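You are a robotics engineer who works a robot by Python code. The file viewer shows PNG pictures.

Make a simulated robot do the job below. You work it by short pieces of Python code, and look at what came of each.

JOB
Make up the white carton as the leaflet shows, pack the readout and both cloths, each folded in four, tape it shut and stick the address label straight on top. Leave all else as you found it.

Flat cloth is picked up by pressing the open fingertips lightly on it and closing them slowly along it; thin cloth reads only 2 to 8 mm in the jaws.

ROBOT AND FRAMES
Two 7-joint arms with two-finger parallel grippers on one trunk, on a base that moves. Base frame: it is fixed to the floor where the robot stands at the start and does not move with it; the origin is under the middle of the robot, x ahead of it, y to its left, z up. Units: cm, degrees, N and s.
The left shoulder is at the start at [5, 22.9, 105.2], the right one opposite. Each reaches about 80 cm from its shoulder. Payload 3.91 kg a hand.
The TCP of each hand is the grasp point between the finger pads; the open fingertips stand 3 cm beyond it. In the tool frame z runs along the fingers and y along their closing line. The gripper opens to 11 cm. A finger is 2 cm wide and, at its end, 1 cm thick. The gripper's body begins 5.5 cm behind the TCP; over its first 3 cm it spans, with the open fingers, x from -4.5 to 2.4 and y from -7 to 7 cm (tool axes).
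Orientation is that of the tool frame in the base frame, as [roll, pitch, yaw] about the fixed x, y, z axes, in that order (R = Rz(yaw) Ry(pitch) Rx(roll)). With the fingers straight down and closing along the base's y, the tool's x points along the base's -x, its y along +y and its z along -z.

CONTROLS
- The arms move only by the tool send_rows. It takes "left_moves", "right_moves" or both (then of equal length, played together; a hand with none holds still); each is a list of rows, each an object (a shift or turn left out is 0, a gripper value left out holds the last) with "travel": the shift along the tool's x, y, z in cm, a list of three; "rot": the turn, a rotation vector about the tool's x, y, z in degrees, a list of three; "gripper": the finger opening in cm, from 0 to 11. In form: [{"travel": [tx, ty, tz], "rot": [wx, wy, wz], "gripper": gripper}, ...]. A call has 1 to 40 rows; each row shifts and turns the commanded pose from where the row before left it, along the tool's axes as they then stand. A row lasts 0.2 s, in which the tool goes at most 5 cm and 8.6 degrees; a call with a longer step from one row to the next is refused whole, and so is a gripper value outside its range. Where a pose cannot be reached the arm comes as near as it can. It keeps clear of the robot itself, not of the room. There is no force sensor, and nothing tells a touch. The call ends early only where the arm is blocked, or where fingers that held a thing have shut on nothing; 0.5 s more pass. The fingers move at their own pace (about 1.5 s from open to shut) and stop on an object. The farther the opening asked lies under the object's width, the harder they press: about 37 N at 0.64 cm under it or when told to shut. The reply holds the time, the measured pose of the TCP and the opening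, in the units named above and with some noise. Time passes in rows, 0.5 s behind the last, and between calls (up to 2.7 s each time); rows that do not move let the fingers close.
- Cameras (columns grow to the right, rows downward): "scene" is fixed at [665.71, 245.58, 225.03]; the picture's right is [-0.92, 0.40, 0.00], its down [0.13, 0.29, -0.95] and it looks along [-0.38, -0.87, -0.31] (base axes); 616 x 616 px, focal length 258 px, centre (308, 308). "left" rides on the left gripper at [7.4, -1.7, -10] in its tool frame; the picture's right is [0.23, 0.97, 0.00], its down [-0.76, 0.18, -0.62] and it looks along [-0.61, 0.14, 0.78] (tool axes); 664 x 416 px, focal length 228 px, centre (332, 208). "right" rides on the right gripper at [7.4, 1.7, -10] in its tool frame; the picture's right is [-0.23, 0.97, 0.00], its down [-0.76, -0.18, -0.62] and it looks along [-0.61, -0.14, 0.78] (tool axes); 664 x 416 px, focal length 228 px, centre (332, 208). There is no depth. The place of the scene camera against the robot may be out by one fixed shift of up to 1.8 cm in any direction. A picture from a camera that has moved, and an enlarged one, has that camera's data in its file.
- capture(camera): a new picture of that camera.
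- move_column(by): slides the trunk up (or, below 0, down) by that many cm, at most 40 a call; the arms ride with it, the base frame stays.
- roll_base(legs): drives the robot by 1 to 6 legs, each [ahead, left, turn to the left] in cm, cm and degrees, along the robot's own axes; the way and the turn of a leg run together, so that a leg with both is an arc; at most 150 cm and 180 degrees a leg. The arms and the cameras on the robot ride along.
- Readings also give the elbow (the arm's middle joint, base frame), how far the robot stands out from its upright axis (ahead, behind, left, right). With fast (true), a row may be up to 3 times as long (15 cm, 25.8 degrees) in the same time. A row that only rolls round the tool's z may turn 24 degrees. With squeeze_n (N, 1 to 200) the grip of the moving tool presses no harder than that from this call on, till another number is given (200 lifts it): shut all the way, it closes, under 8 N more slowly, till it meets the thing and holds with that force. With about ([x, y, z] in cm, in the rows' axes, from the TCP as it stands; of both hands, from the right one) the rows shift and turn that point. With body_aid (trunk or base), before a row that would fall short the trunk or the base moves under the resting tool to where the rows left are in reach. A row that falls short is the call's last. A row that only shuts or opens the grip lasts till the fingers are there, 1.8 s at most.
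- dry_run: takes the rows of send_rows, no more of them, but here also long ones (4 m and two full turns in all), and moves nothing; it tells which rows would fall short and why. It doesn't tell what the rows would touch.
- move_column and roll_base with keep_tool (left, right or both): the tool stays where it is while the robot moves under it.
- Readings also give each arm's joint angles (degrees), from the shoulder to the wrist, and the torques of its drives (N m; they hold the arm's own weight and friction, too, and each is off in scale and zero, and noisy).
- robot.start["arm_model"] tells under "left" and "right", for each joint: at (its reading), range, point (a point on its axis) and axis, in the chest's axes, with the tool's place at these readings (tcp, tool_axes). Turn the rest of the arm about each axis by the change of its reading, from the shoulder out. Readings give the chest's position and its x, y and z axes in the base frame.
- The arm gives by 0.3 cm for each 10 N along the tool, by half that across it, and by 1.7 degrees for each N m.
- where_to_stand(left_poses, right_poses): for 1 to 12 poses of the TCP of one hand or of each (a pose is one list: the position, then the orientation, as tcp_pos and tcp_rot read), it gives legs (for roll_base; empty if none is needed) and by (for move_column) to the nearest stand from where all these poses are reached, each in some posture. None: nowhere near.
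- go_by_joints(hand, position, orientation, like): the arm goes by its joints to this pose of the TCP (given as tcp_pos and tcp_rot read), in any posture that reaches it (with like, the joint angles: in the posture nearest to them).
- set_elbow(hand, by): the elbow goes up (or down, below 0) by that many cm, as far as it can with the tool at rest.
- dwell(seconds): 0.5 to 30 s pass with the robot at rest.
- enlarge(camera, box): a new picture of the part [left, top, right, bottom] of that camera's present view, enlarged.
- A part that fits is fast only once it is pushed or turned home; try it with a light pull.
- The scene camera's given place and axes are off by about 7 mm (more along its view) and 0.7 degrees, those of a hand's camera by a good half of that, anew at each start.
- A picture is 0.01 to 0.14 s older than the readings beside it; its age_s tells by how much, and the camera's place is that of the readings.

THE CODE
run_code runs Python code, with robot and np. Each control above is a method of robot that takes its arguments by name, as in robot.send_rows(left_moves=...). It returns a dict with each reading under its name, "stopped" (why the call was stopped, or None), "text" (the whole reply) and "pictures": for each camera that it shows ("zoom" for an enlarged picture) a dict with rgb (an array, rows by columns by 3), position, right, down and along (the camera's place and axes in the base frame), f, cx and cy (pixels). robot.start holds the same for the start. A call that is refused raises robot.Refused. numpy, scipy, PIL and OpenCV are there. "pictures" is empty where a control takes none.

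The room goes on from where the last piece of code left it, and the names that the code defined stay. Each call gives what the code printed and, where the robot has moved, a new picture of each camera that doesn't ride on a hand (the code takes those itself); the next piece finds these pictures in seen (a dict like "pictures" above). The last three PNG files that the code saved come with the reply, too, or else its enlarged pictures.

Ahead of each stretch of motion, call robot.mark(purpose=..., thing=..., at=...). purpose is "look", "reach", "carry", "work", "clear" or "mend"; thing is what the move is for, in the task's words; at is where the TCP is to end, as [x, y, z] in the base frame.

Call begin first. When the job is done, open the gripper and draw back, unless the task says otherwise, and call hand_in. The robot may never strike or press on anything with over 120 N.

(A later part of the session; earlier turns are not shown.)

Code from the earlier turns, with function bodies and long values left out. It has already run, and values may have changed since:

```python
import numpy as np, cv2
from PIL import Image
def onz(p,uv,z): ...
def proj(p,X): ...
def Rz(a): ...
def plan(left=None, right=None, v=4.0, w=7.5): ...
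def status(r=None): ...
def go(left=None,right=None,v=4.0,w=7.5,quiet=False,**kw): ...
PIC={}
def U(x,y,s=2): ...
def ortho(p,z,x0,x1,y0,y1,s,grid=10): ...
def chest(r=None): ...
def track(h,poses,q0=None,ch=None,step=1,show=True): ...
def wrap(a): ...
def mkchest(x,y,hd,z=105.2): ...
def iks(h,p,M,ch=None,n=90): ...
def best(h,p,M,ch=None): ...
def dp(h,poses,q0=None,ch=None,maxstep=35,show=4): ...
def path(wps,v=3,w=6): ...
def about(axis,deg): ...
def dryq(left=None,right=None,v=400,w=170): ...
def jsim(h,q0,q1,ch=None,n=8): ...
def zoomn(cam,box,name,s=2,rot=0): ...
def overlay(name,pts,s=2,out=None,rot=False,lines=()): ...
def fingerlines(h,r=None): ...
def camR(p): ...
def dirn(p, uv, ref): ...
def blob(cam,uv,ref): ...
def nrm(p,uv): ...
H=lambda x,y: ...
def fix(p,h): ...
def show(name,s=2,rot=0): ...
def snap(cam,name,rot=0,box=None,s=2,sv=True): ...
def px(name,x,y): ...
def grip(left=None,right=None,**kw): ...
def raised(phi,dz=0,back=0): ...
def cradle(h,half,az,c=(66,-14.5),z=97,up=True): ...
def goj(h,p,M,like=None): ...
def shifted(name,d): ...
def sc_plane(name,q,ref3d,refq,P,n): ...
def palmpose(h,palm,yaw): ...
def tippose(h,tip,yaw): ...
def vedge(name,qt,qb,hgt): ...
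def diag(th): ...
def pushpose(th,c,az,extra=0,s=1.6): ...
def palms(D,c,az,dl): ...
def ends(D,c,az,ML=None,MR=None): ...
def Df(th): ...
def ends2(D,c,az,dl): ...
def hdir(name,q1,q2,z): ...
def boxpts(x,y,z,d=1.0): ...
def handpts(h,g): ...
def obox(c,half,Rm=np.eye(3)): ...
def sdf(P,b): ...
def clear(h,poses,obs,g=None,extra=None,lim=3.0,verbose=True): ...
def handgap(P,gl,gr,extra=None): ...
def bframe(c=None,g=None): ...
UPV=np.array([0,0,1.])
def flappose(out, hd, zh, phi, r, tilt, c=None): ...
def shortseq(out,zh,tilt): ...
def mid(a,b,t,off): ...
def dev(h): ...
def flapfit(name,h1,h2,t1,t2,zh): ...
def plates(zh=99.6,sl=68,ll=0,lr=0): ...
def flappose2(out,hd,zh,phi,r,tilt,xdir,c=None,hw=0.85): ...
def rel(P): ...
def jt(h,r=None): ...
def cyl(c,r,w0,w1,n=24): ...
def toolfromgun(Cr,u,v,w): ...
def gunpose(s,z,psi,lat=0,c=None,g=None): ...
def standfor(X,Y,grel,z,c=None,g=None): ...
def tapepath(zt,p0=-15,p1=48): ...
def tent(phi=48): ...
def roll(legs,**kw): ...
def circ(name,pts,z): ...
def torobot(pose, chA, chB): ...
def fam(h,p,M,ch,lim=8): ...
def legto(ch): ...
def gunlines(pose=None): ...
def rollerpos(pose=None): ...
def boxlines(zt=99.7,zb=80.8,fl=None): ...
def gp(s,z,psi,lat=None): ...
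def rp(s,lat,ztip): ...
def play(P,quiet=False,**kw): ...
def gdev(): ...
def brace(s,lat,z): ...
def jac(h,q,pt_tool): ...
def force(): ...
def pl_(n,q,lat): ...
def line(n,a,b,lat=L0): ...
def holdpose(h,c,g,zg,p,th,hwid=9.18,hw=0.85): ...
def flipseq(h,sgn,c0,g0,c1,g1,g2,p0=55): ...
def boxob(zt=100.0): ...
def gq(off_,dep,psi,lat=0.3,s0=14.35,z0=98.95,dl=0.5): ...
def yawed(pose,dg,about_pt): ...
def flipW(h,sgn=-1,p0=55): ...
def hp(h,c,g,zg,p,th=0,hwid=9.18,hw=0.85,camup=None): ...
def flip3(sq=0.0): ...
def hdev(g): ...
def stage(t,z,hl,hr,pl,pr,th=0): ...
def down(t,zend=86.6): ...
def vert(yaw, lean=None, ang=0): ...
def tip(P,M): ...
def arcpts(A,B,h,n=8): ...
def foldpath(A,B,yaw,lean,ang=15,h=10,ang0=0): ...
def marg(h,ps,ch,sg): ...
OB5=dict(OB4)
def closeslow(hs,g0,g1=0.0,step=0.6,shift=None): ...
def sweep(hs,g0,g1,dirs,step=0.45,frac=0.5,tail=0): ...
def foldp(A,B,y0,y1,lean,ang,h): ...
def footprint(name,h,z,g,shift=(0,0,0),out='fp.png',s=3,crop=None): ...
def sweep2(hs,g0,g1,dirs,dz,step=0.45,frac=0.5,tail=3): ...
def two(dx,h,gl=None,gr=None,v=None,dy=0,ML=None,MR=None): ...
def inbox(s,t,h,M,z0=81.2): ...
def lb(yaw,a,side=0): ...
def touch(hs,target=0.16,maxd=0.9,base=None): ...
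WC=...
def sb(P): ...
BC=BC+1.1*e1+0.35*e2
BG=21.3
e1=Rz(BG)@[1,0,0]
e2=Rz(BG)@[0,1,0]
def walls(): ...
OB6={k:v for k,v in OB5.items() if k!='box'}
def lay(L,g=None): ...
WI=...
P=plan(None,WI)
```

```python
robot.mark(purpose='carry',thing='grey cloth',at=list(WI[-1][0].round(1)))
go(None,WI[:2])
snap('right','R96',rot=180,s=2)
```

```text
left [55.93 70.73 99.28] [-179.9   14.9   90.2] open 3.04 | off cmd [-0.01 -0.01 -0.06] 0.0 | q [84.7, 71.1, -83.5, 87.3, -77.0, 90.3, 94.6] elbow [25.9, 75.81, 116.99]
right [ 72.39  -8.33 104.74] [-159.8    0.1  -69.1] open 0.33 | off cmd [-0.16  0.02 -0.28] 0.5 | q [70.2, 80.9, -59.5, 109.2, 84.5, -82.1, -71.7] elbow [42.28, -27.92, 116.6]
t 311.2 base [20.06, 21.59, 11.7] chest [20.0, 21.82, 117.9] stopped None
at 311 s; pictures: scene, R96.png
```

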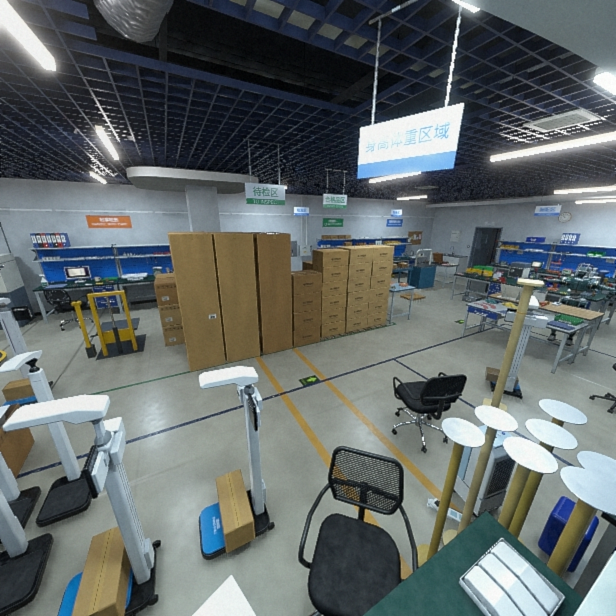

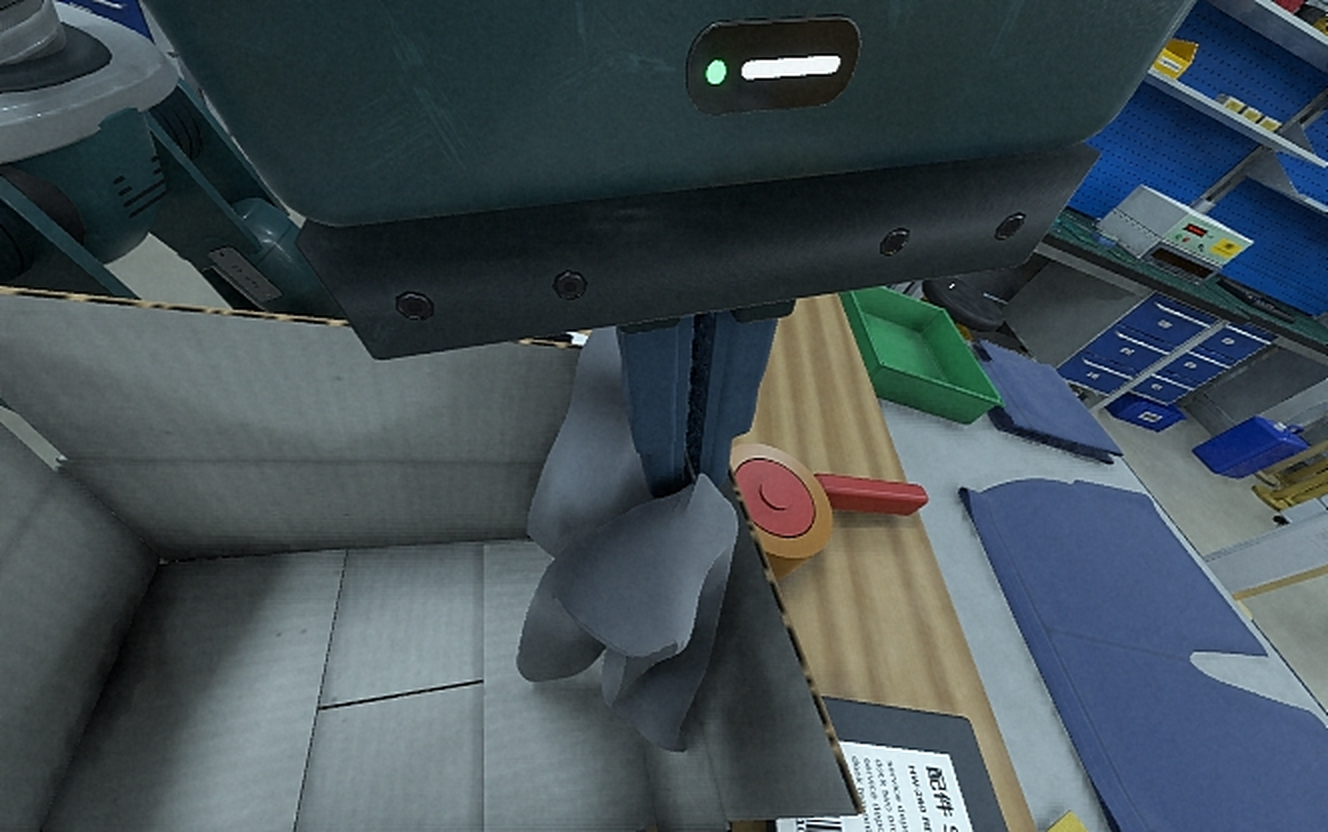

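```python
print(sb(onz(*px('R96',530,680),85)),sb(onz(*px('R96',680,750),86)),sb(onz(*px('R96',610,700),86)))
WI2=lay([(9.6,0.4,17.8,16,0,1.5),(8.0,0.6,15,13,0,1.3),(3.3,0.9,10,7,3,1.6),(-1.5,1.2,5.2,2,6,1.6),(-4.2,1.2,2.8,0,6,1.2),(-5.2,1.2,2.0,0,6,0.8)])
go(None,WI2)
snap('right','R97',rot=180,s=2)
```

```text
[ 6.06 -1.35 85.  ] [13.35 -6.12 86.  ] [ 9.99 -3.2  86.  ]
left [55.94 70.74 99.28] [-179.9   14.9   90.2] open 3.04 | off cmd [ 0.    0.   -0.06] 0.0 | q [84.6, 71.1, -83.6, 87.3, -77.0, 90.1, 94.5] elbow [25.88, 75.79, 117.1]
right [ 59.92 -12.35  85.92] [-179.9   -5.7  -68.6] open 0.33 | off cmd [-0.1   0.12 -0.26] 0.3 | q [51.7, 87.9, -77.7, 119.4, 69.8, -70.7, -63.3] elbow [38.59, -29.21, 116.4]
t 316.8 base [20.06, 21.59, 11.7] chest [19.98, 21.83, 117.98] stopped None
at 317 s; pictures: scene, R97.png
```

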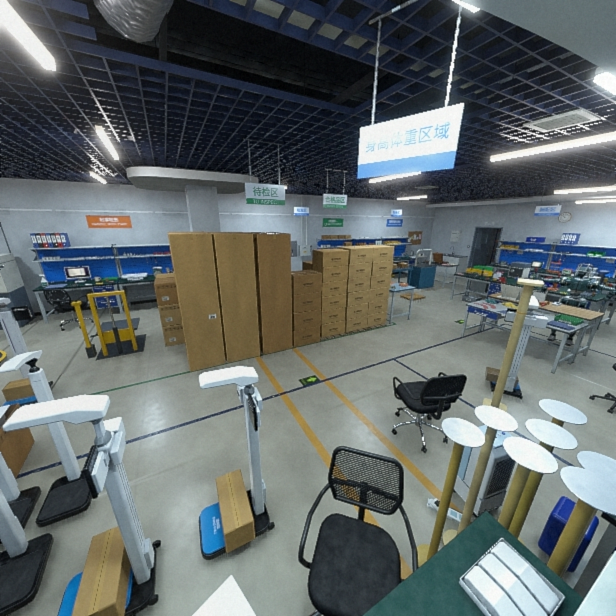

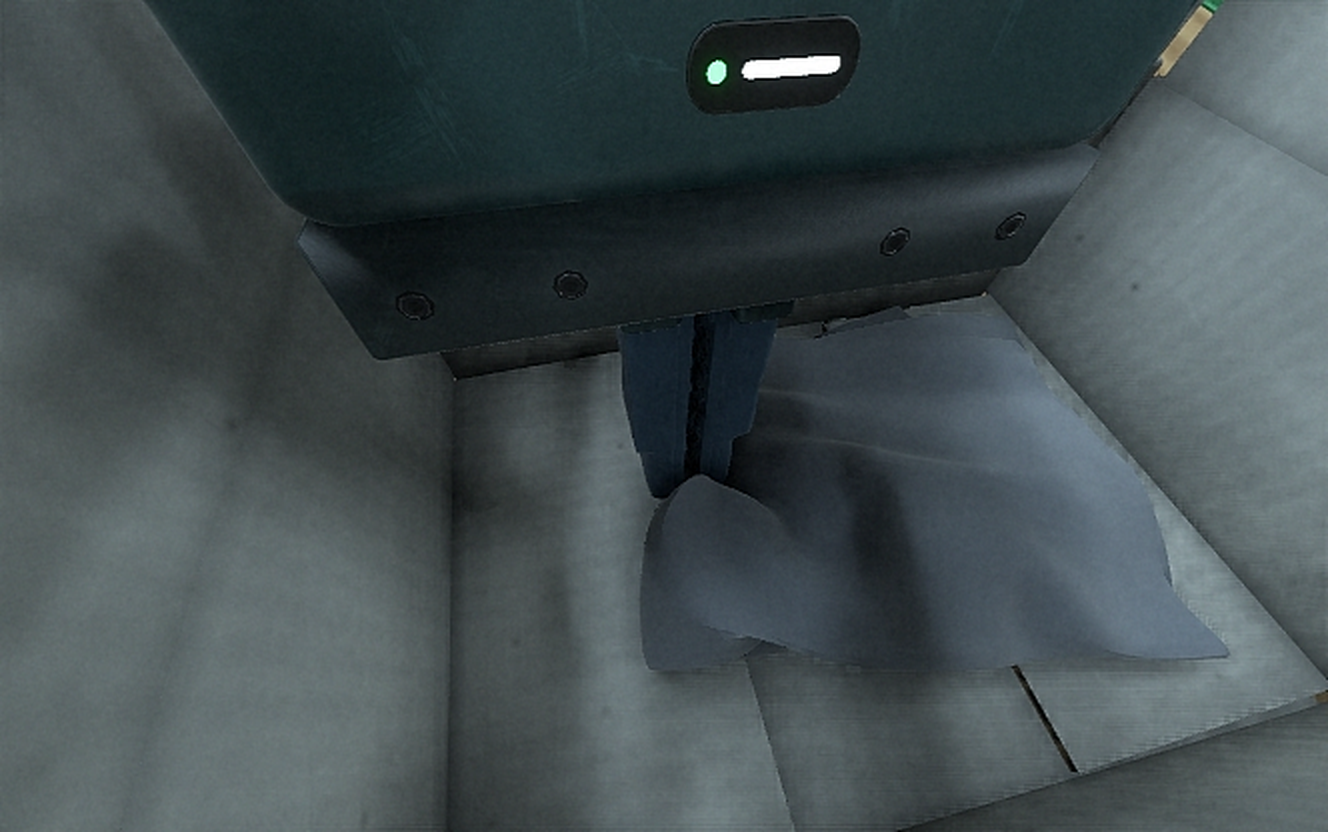

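```python
def orthob(p,z,s0=-15,s1=15,t0=-11,t1=11,sc=40,gain=1.6):
    ss=np.arange(s0,s1,1/sc);ts=np.arange(t1,t0,-1/sc)
    T,Sg=np.meshgrid(ts,ss,indexing='ij');P=BC+Sg[...,None]*e1+T[...,None]*e2+UPV*z
    uv=(proj(p,P)-0.5).astype(np.float32)
    front=((P-np.array(p['position']))@np.array(p['along']))>0;uv[~front]=-10
    im=cv2.remap(np.clip(p['rgb']*gain,0,255).astype(np.uint8),uv[...,0],uv[...,1],cv2.INTER_CUBIC);ov=im.copy()
    for s in np.arange(np.ceil(s0/5)*5,s1,5):
        c=int((s-s0)*sc);cv2.line(ov,(c,0),(c,im.shape[0]),(255,0,0),1);cv2.putText(ov,'%g'%s,(c+2,14),0,0.5,(255,0,0),2)
    for t in np.arange(np.ceil(t0/5)*5,t1,5):
        r=int((t1-t)*sc);cv2.line(ov,(0,r),(im.shape[1],r),(255,0,0),1);cv2.putText(ov,'%g'%t,(2,r-2),0,0.5,(255,0,0),2)
    return cv2.addWeighted(im,0.6,ov,0.4,0)
Image.fromarray(orthob(PIC['R97'],81.5)).save('o.png')
p=snap('right','Rz_',box=[30,70,370,280],rot=180,s=2,sv=False)
im=Image.fromarray(np.clip(PIC['Rz_']['rgb']*1.8,0,255).astype(np.uint8)).rotate(180);im.resize((im.width*2,im.height*2),Image.LANCZOS).save('z.png')
```

```text
at 317 s; pictures: o.png, z.png
```

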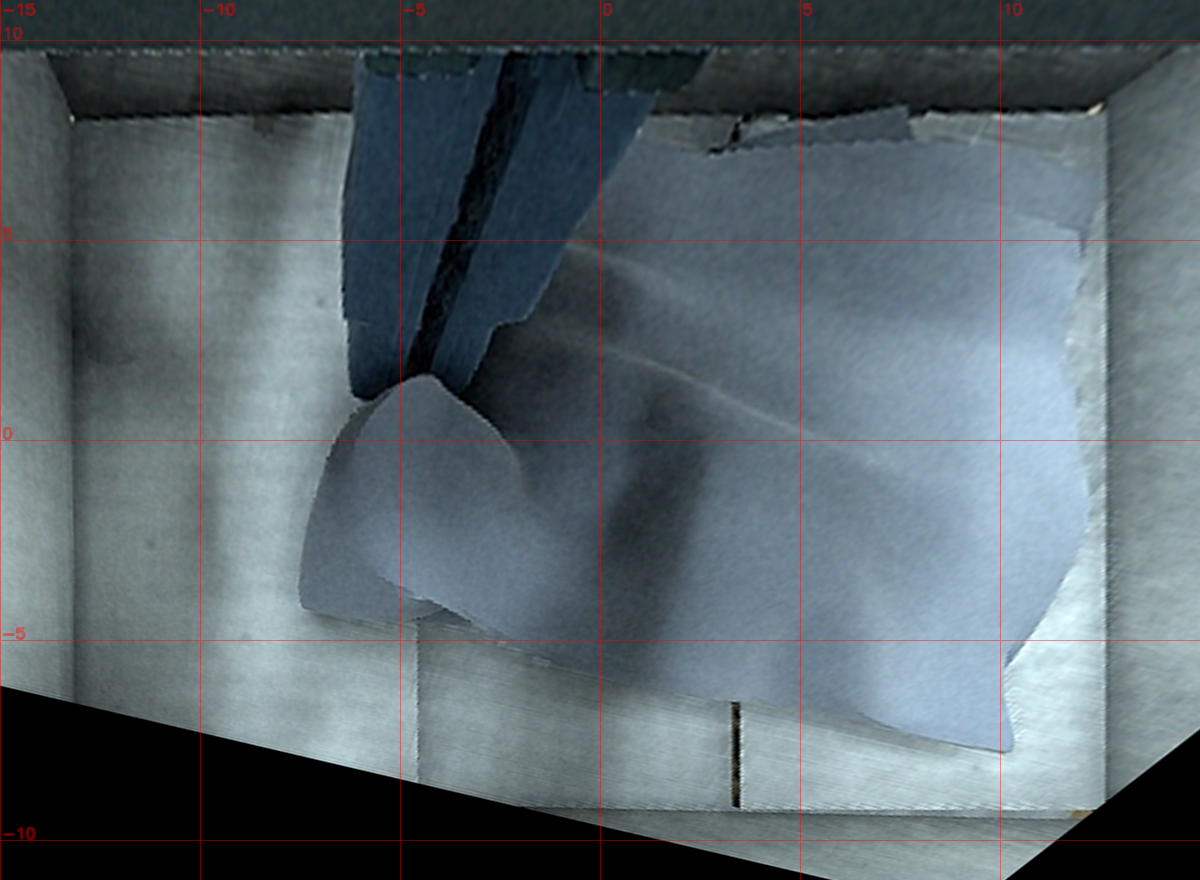

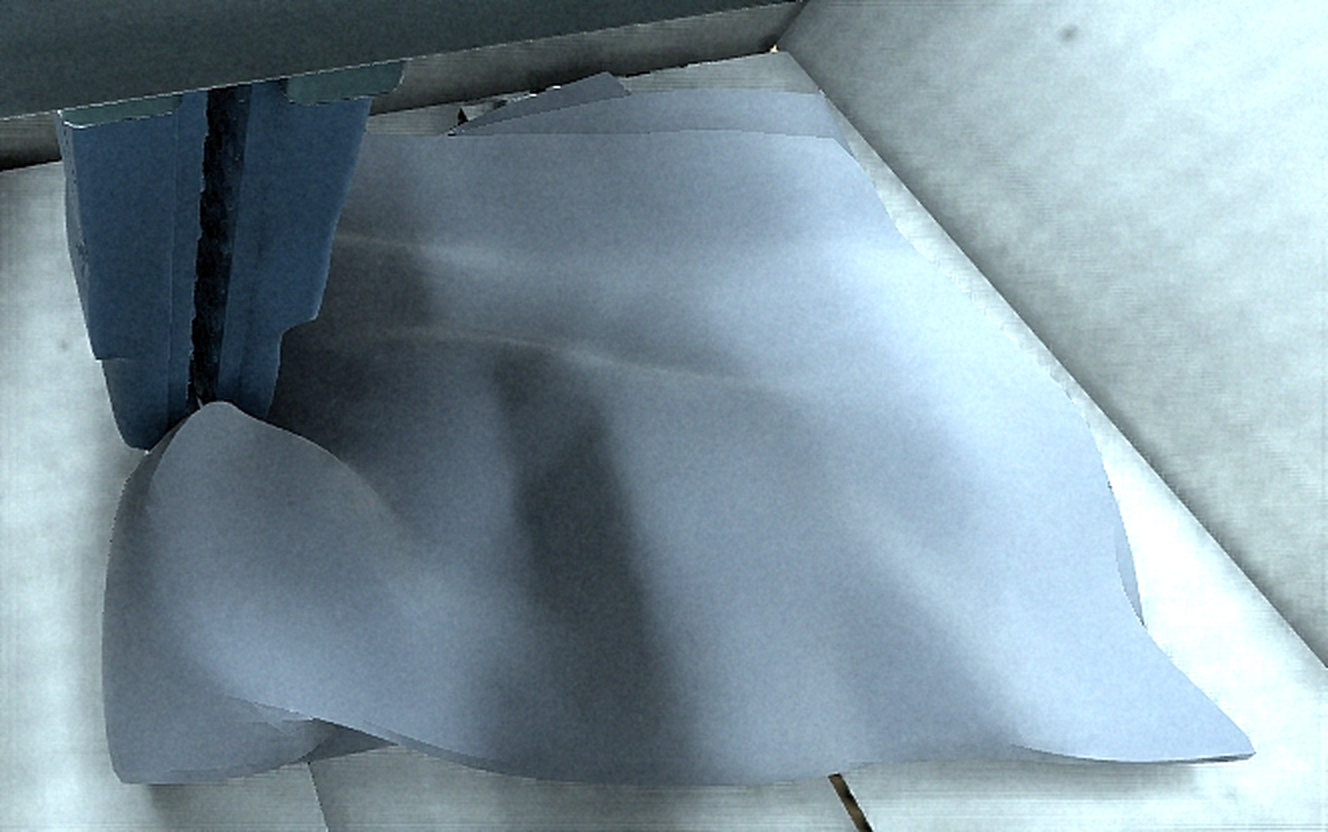

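```python
WI3=lay([(-7.2,1.0,2.0,-11,6,1.0),(-9.2,0.8,1.9,-23,7,1.0)])
dryq(None,WI3);P=plan(None,WI3,w=4);clear('right',P['right'],OB6,g=0.3)
```

```text
DRY: every row is in reach
right clearance {('finger', 'table'): (1.7, 6), ('body', 'near'): (0.4, 2), ('body', 'wl'): (1.5, 6), ('cam', 'wr'): (0.7, 6), ('finger', 'near'): (2.6, 6)} of 7
at 317 s; pictures: scene
```

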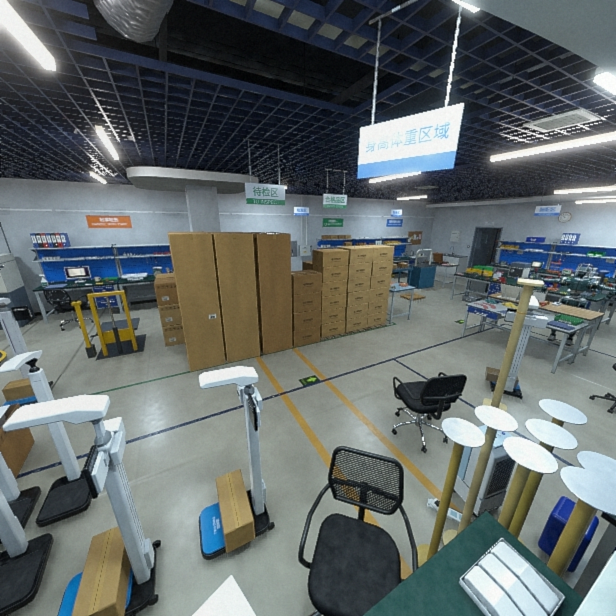

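```python
WI3=lay([(-7.2,0.9,2.0,-11,6,1.0),(-9.2,0.7,1.9,-23,6,1.0)])
robot.mark(purpose='work',thing='grey cloth',at=list(WI3[-1][0].round(1)))
go(None,WI3,w=4)
snap('right','R98',rot=180,s=2,sv=False)
def bright(name,g=1.7,s=2,rot=180,out=None):
    im=Image.fromarray(np.clip(PIC[name]['rgb']*g,0,255).astype(np.uint8)).rotate(rot);im.resize((im.width*s,im.height*s),Image.LANCZOS).save(out or name+'.png')
bright('R98');Image.fromarray(orthob(PIC['R98'],81.5)).save('o.png')
```

```text
left [55.92 70.73 99.29] [-179.9   14.9   90.2] open 3.04 | off cmd [-0.02 -0.01 -0.05] 0.0 | q [84.6, 71.1, -83.6, 87.3, -77.0, 90.1, 94.5] elbow [25.88, 75.79, 117.1]
right [ 57.48 -13.88  85.56] [157.1  -6.  -68.8] open 0.33 | off cmd [-0.1   0.11 -0.29] 0.1 | q [52.9, 79.0, -77.1, 109.3, 78.7, -93.6, -66.5] elbow [42.2, -27.59, 113.6]
t 318.6 base [20.06, 21.59, 11.7] chest [19.97, 21.83, 117.98] stopped None
at 319 s; pictures: scene, R98.png, o.png
```

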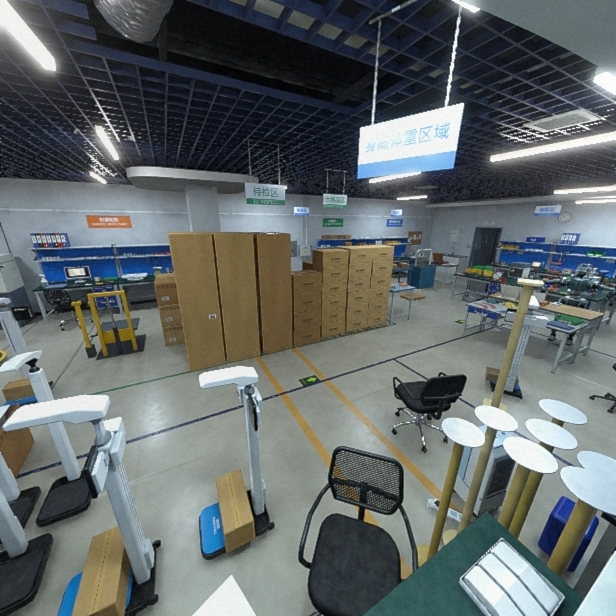

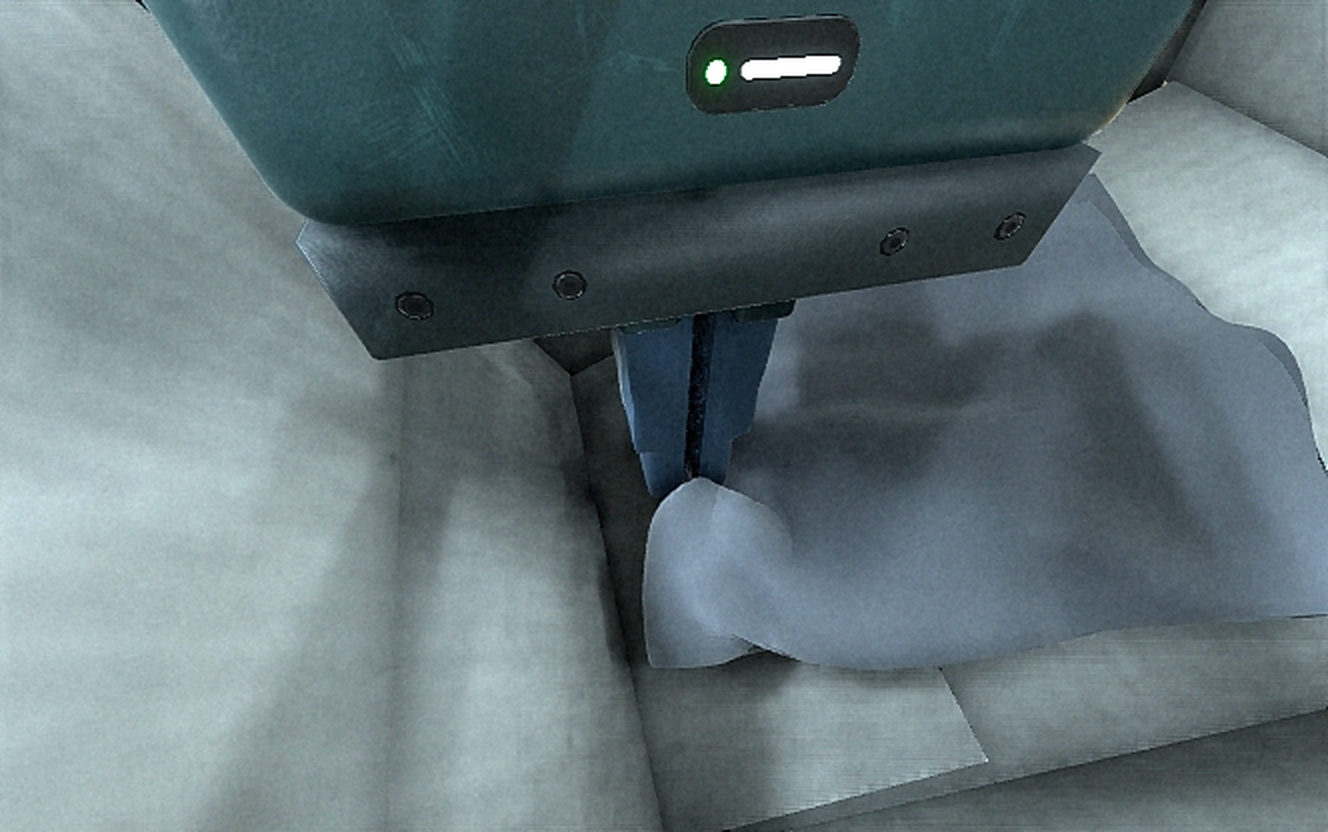

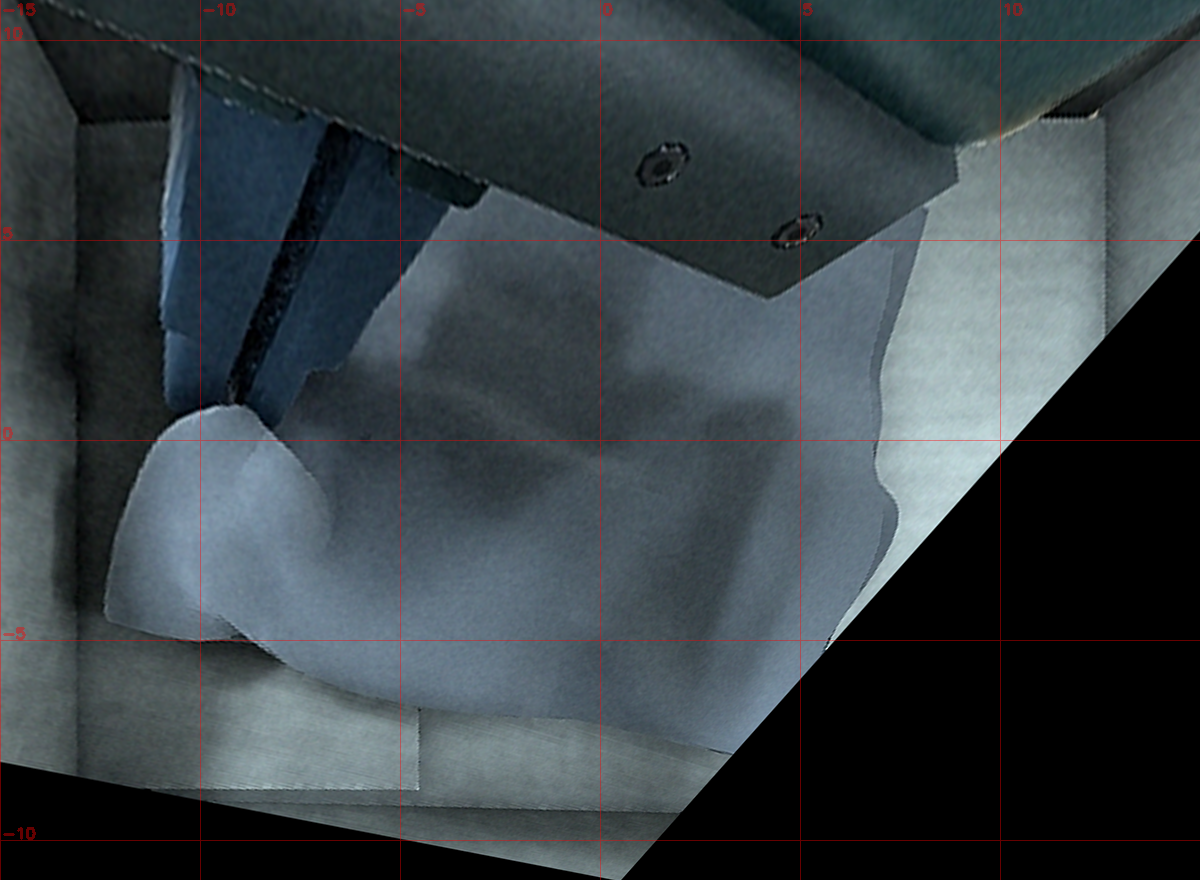

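```python
WO=[inbox(-9.6,0.7,1.9,lb(BG-90,-23,6))+(2.6,0.15),inbox(-9.4,0.7,5.5,lb(BG-90,-23,6))+(None,1.5),inbox(-4,0.9,13,lb(BG-90,-8,6))+(None,3),inbox(-1,1.5,22,lb(BG-90,0,0))+(None,3)]
dryq(None,WO);P=plan(None,WO);clear('right',P['right'],OB6,g=2.6)
robot.mark(purpose='clear',thing='grey cloth',at=list(WO[-1][0].round(1)))
go(None,WO)
snap('right','R99',rot=180,s=2,sv=False);bright('R99',1.3);Image.fromarray(orthob(PIC['R99'],81.5)).save('o.png')
```

```text
DRY: every row is in reach
right clearance {('finger', 'table'): (1.3, 0), ('finger', 'near'): (1.1, 2), ('body', 'near'): (0.1, 2), ('body', 'wl'): (1.9, 0), ('cam', 'wr'): (0.4, 5)} of 14
left [55.94 70.73 99.28] [-179.9   14.9   90.2] open 3.04 | off cmd [ 0.   -0.01 -0.06] 0.0 | q [84.6, 71.1, -83.6, 87.3, -77.0, 90.1, 94.5] elbow [25.88, 75.79, 117.1]
right [ 63.9  -10.95 105.96] [179.8   0.2 -68.7] open 2.62 | off cmd [-0.04  0.01 -0.24] 0.3 | q [70.5, 84.1, -55.9, 113.3, 94.3, -104.3, -70.2] elbow [40.69, -28.51, 117.4]
t 322.0 base [20.06, 21.59, 11.7] chest [19.98, 21.83, 117.98] stopped None
at 322 s; pictures: scene, R99.png, o.png
```

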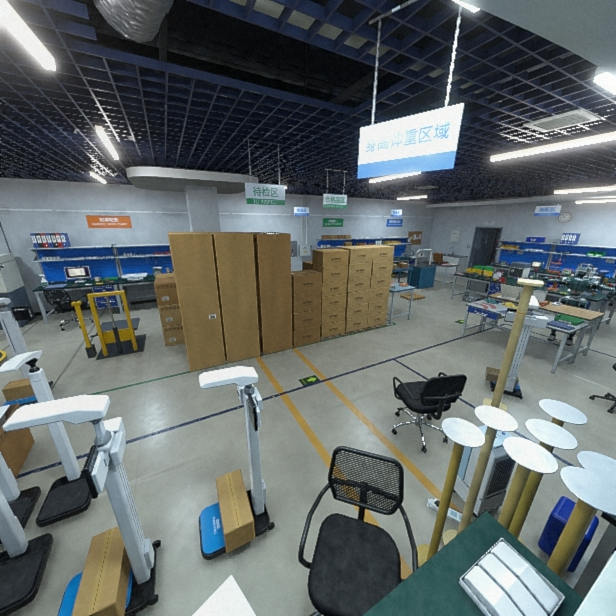

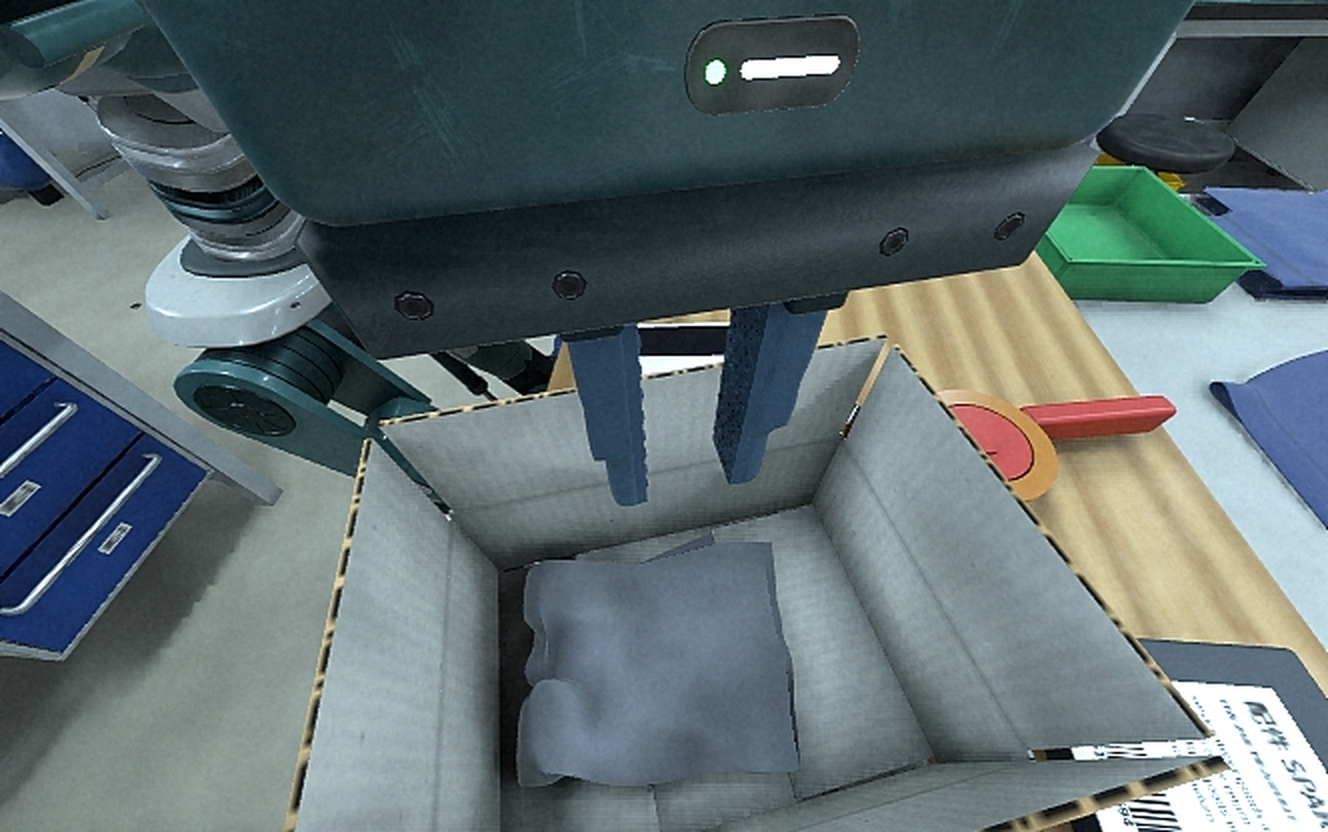

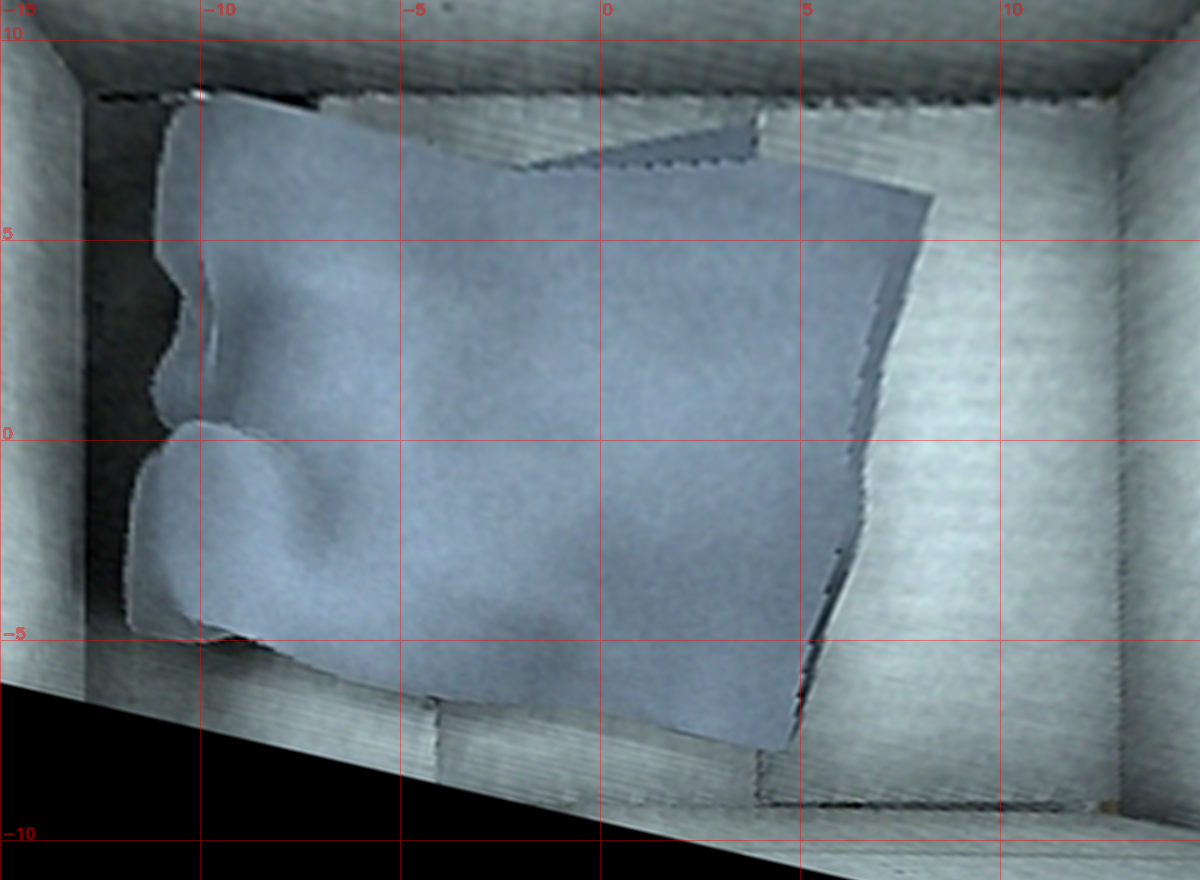

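```python
def zoomat(cam,name,P,half=40,rot=180,g=1.5,s=2):
    p=robot.capture(camera=cam)['pictures'][cam];u,v=proj(fix(p,cam),np.array(P,float))
    H,W=p['rgb'].shape[:2];hh=half*H/W
    u=np.clip(u,half,W-half);v=np.clip(v,hh,H-hh)
    snap(cam,name,rot=rot,box=[u-half,v-hh,u+half,v+hh],s=s,sv=False);bright(name,g,s,rot)
bp=lambda s,t,z: BC+e1*s+e2*t+UPV*z
zoomat('right','Za',bp(3.5,6.5,81.5),half=55);zoomat('right','Zb',bp(-9,0,82),half=90);zoomat('right','Zc',bp(4,-4,81.5),half=60)
```

```text
at 322 s; pictures: Za.png, Zb.png, Zc.png
```

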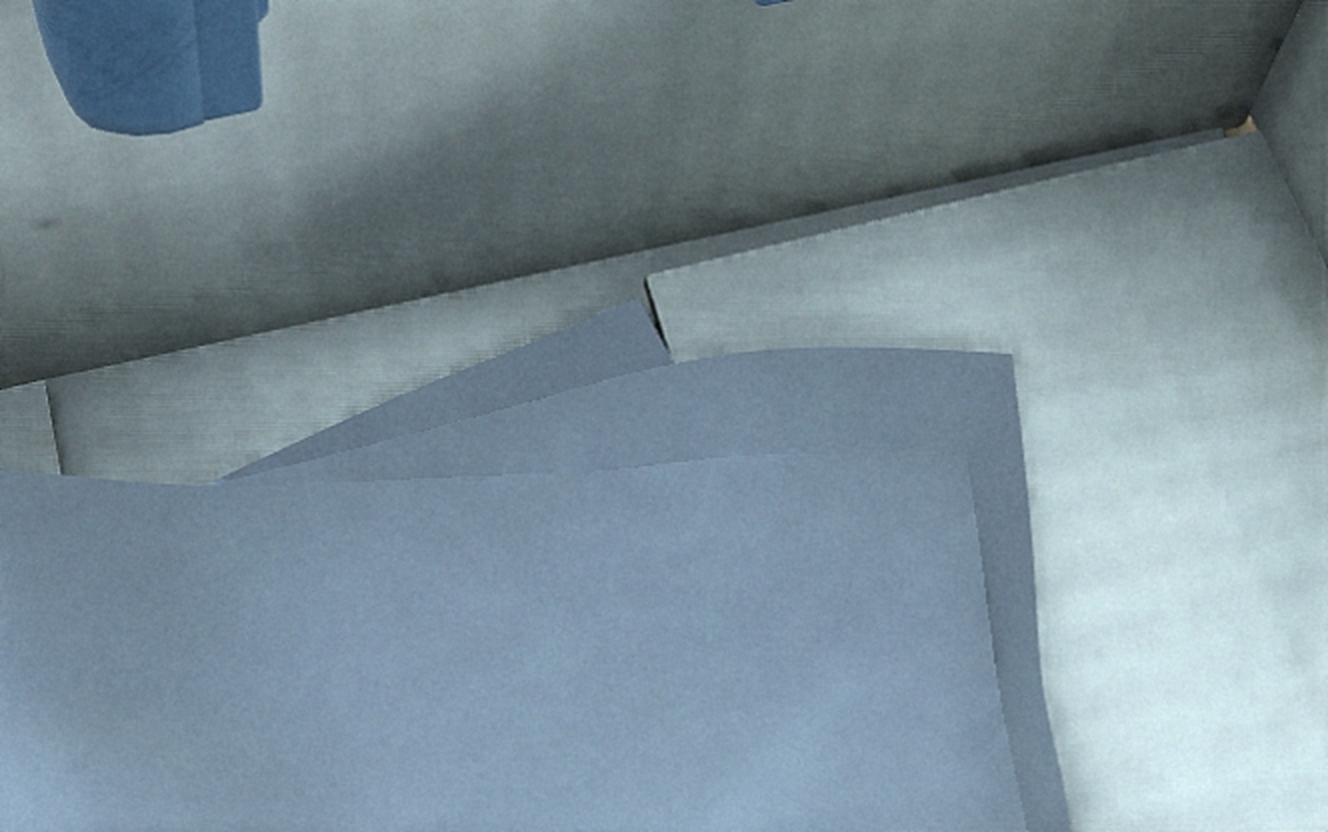

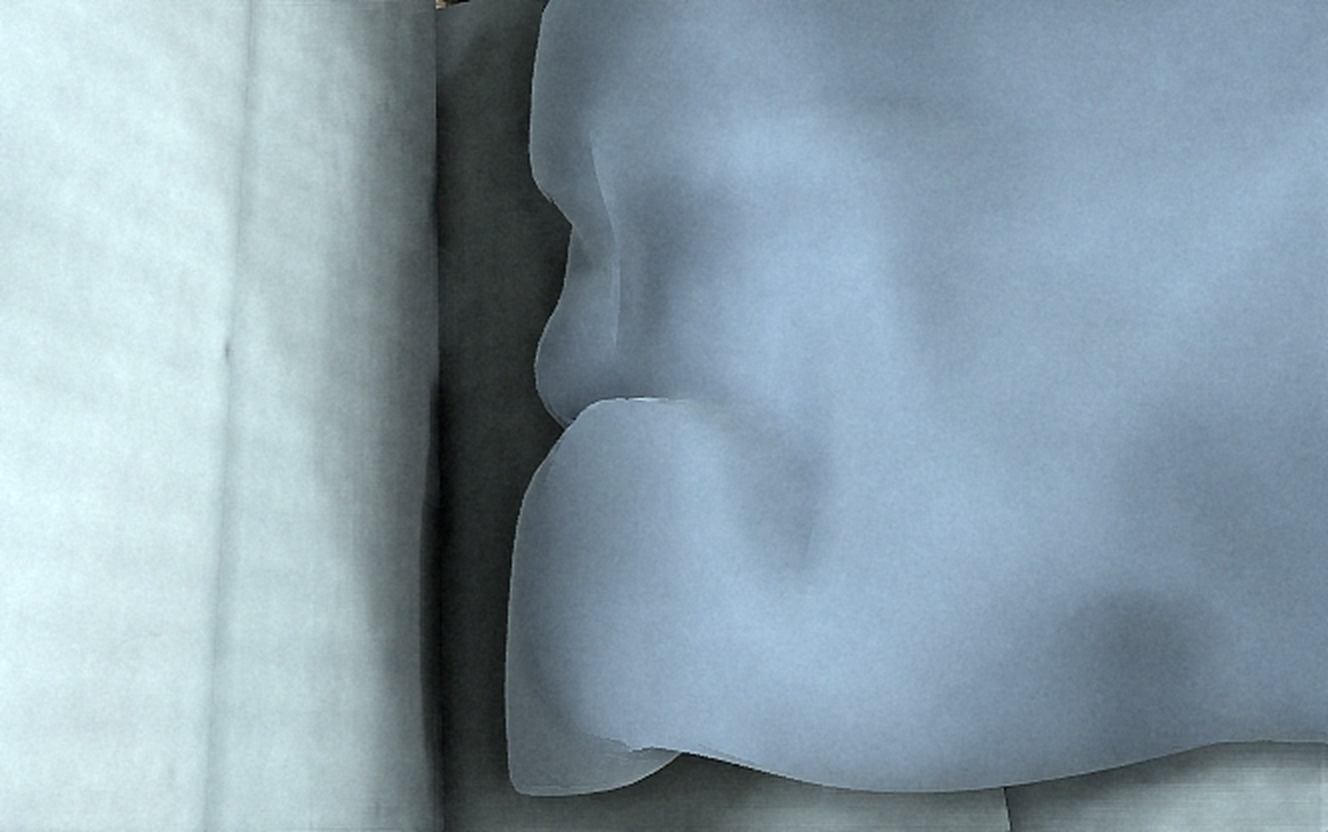

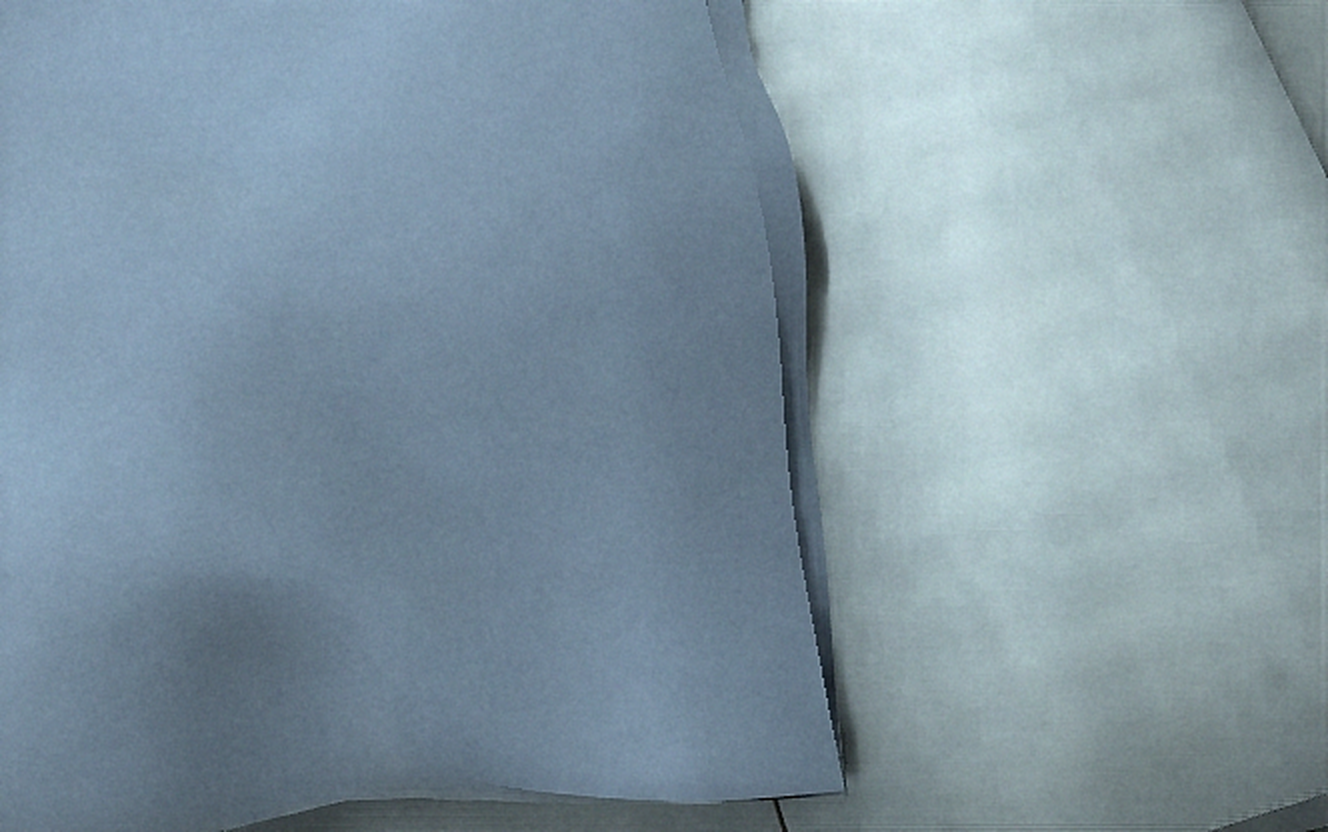

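```python
for n,pts in [('R94',[(237,603),(68,668),(232,830)]),('R95',[(427,402),(400,462)]),('R89',[(150,520)]),('R87',[(457,85),(408,0),(640,0)])]:
    for xy in pts: print(n,xy,onz(*px(n,*xy),84.0).round(2))
MRd=vert(7)
WD=[tip([63,0,104],vert(-35))+(11,4),tip([60.6,14,95],MRd)+(None,3)]
dryq(None,WD+[tip([60.6,14,81.2],MRd)+(None,),tip([60.6,14,105],MRd)+(None,),inbox(0.7,0,24,vert(BG))+(None,),inbox(0.7,0,1,vert(BG))+(None,)])
P=plan(None,WD);clear('right',P['right'],OB6,g=11)
```

```text
R94 (237, 603) [52.05 20.13 84.  ]
R94 (68, 668) [53.43 11.51 84.  ]
R94 (232, 830) [64.27 22.89 84.  ]
R95 (427, 402) [52.51 18.26 84.  ]
R95 (400, 462) [53.83  9.12 84.  ]
R89 (150, 520) [52.47 20.44 84.  ]
R87 (457, 85) [66.14 21.14 84.  ]
R87 (408, 0) [66.82 17.7  84.  ]
R87 (640, 0) [56.18 19.92 84.  ]
DRY: every row is in reach
right clearance {('finger', 'wl'): (2.3, 6)} of 11
at 322 s; pictures: scene
```

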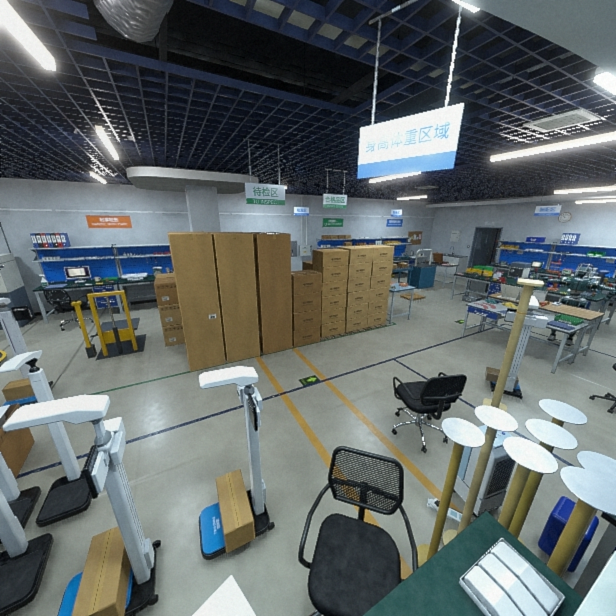

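```python
MRd=vert(8)
WD=[tip([63,0,104.5],vert(-35))+(11,4),tip([61,10,102],vert(-5))+(None,4),tip([60,15,92],MRd)+(None,3)]
P=plan(None,WD);clear('right',P['right'],OB6,g=11)
robot.mark(purpose='reach',thing='readout',at=[60,15,84.3])
go(None,WD)
snap('right','R100',rot=180,s=2)
Image.fromarray(ortho(PIC['R100'],83.2,48,72,3,27,45,5)).save('o.png')
```

```text
right clearance all > 3 of 13
left [55.94 70.73 99.29] [-179.9   14.9   90.2] open 3.04 | off cmd [ 0.   -0.01 -0.05] 0.0 | q [84.3, 71.0, -83.3, 87.3, -77.1, 90.1, 94.5] elbow [25.88, 75.79, 117.1]
right [60.06 15.1  94.78] [-179.9    0.3    7.7] open 10.96 | off cmd [ 0.06  0.1  -0.22] 0.4 | q [74.8, 44.4, -81.0, 119.6, 80.0, -93.7, -101.8] elbow [56.11, -14.69, 112.21]
t 325.0 base [20.06, 21.59, 11.7] chest [19.98, 21.83, 118.03] stopped None
at 325 s; pictures: scene, R100.png, o.png
```

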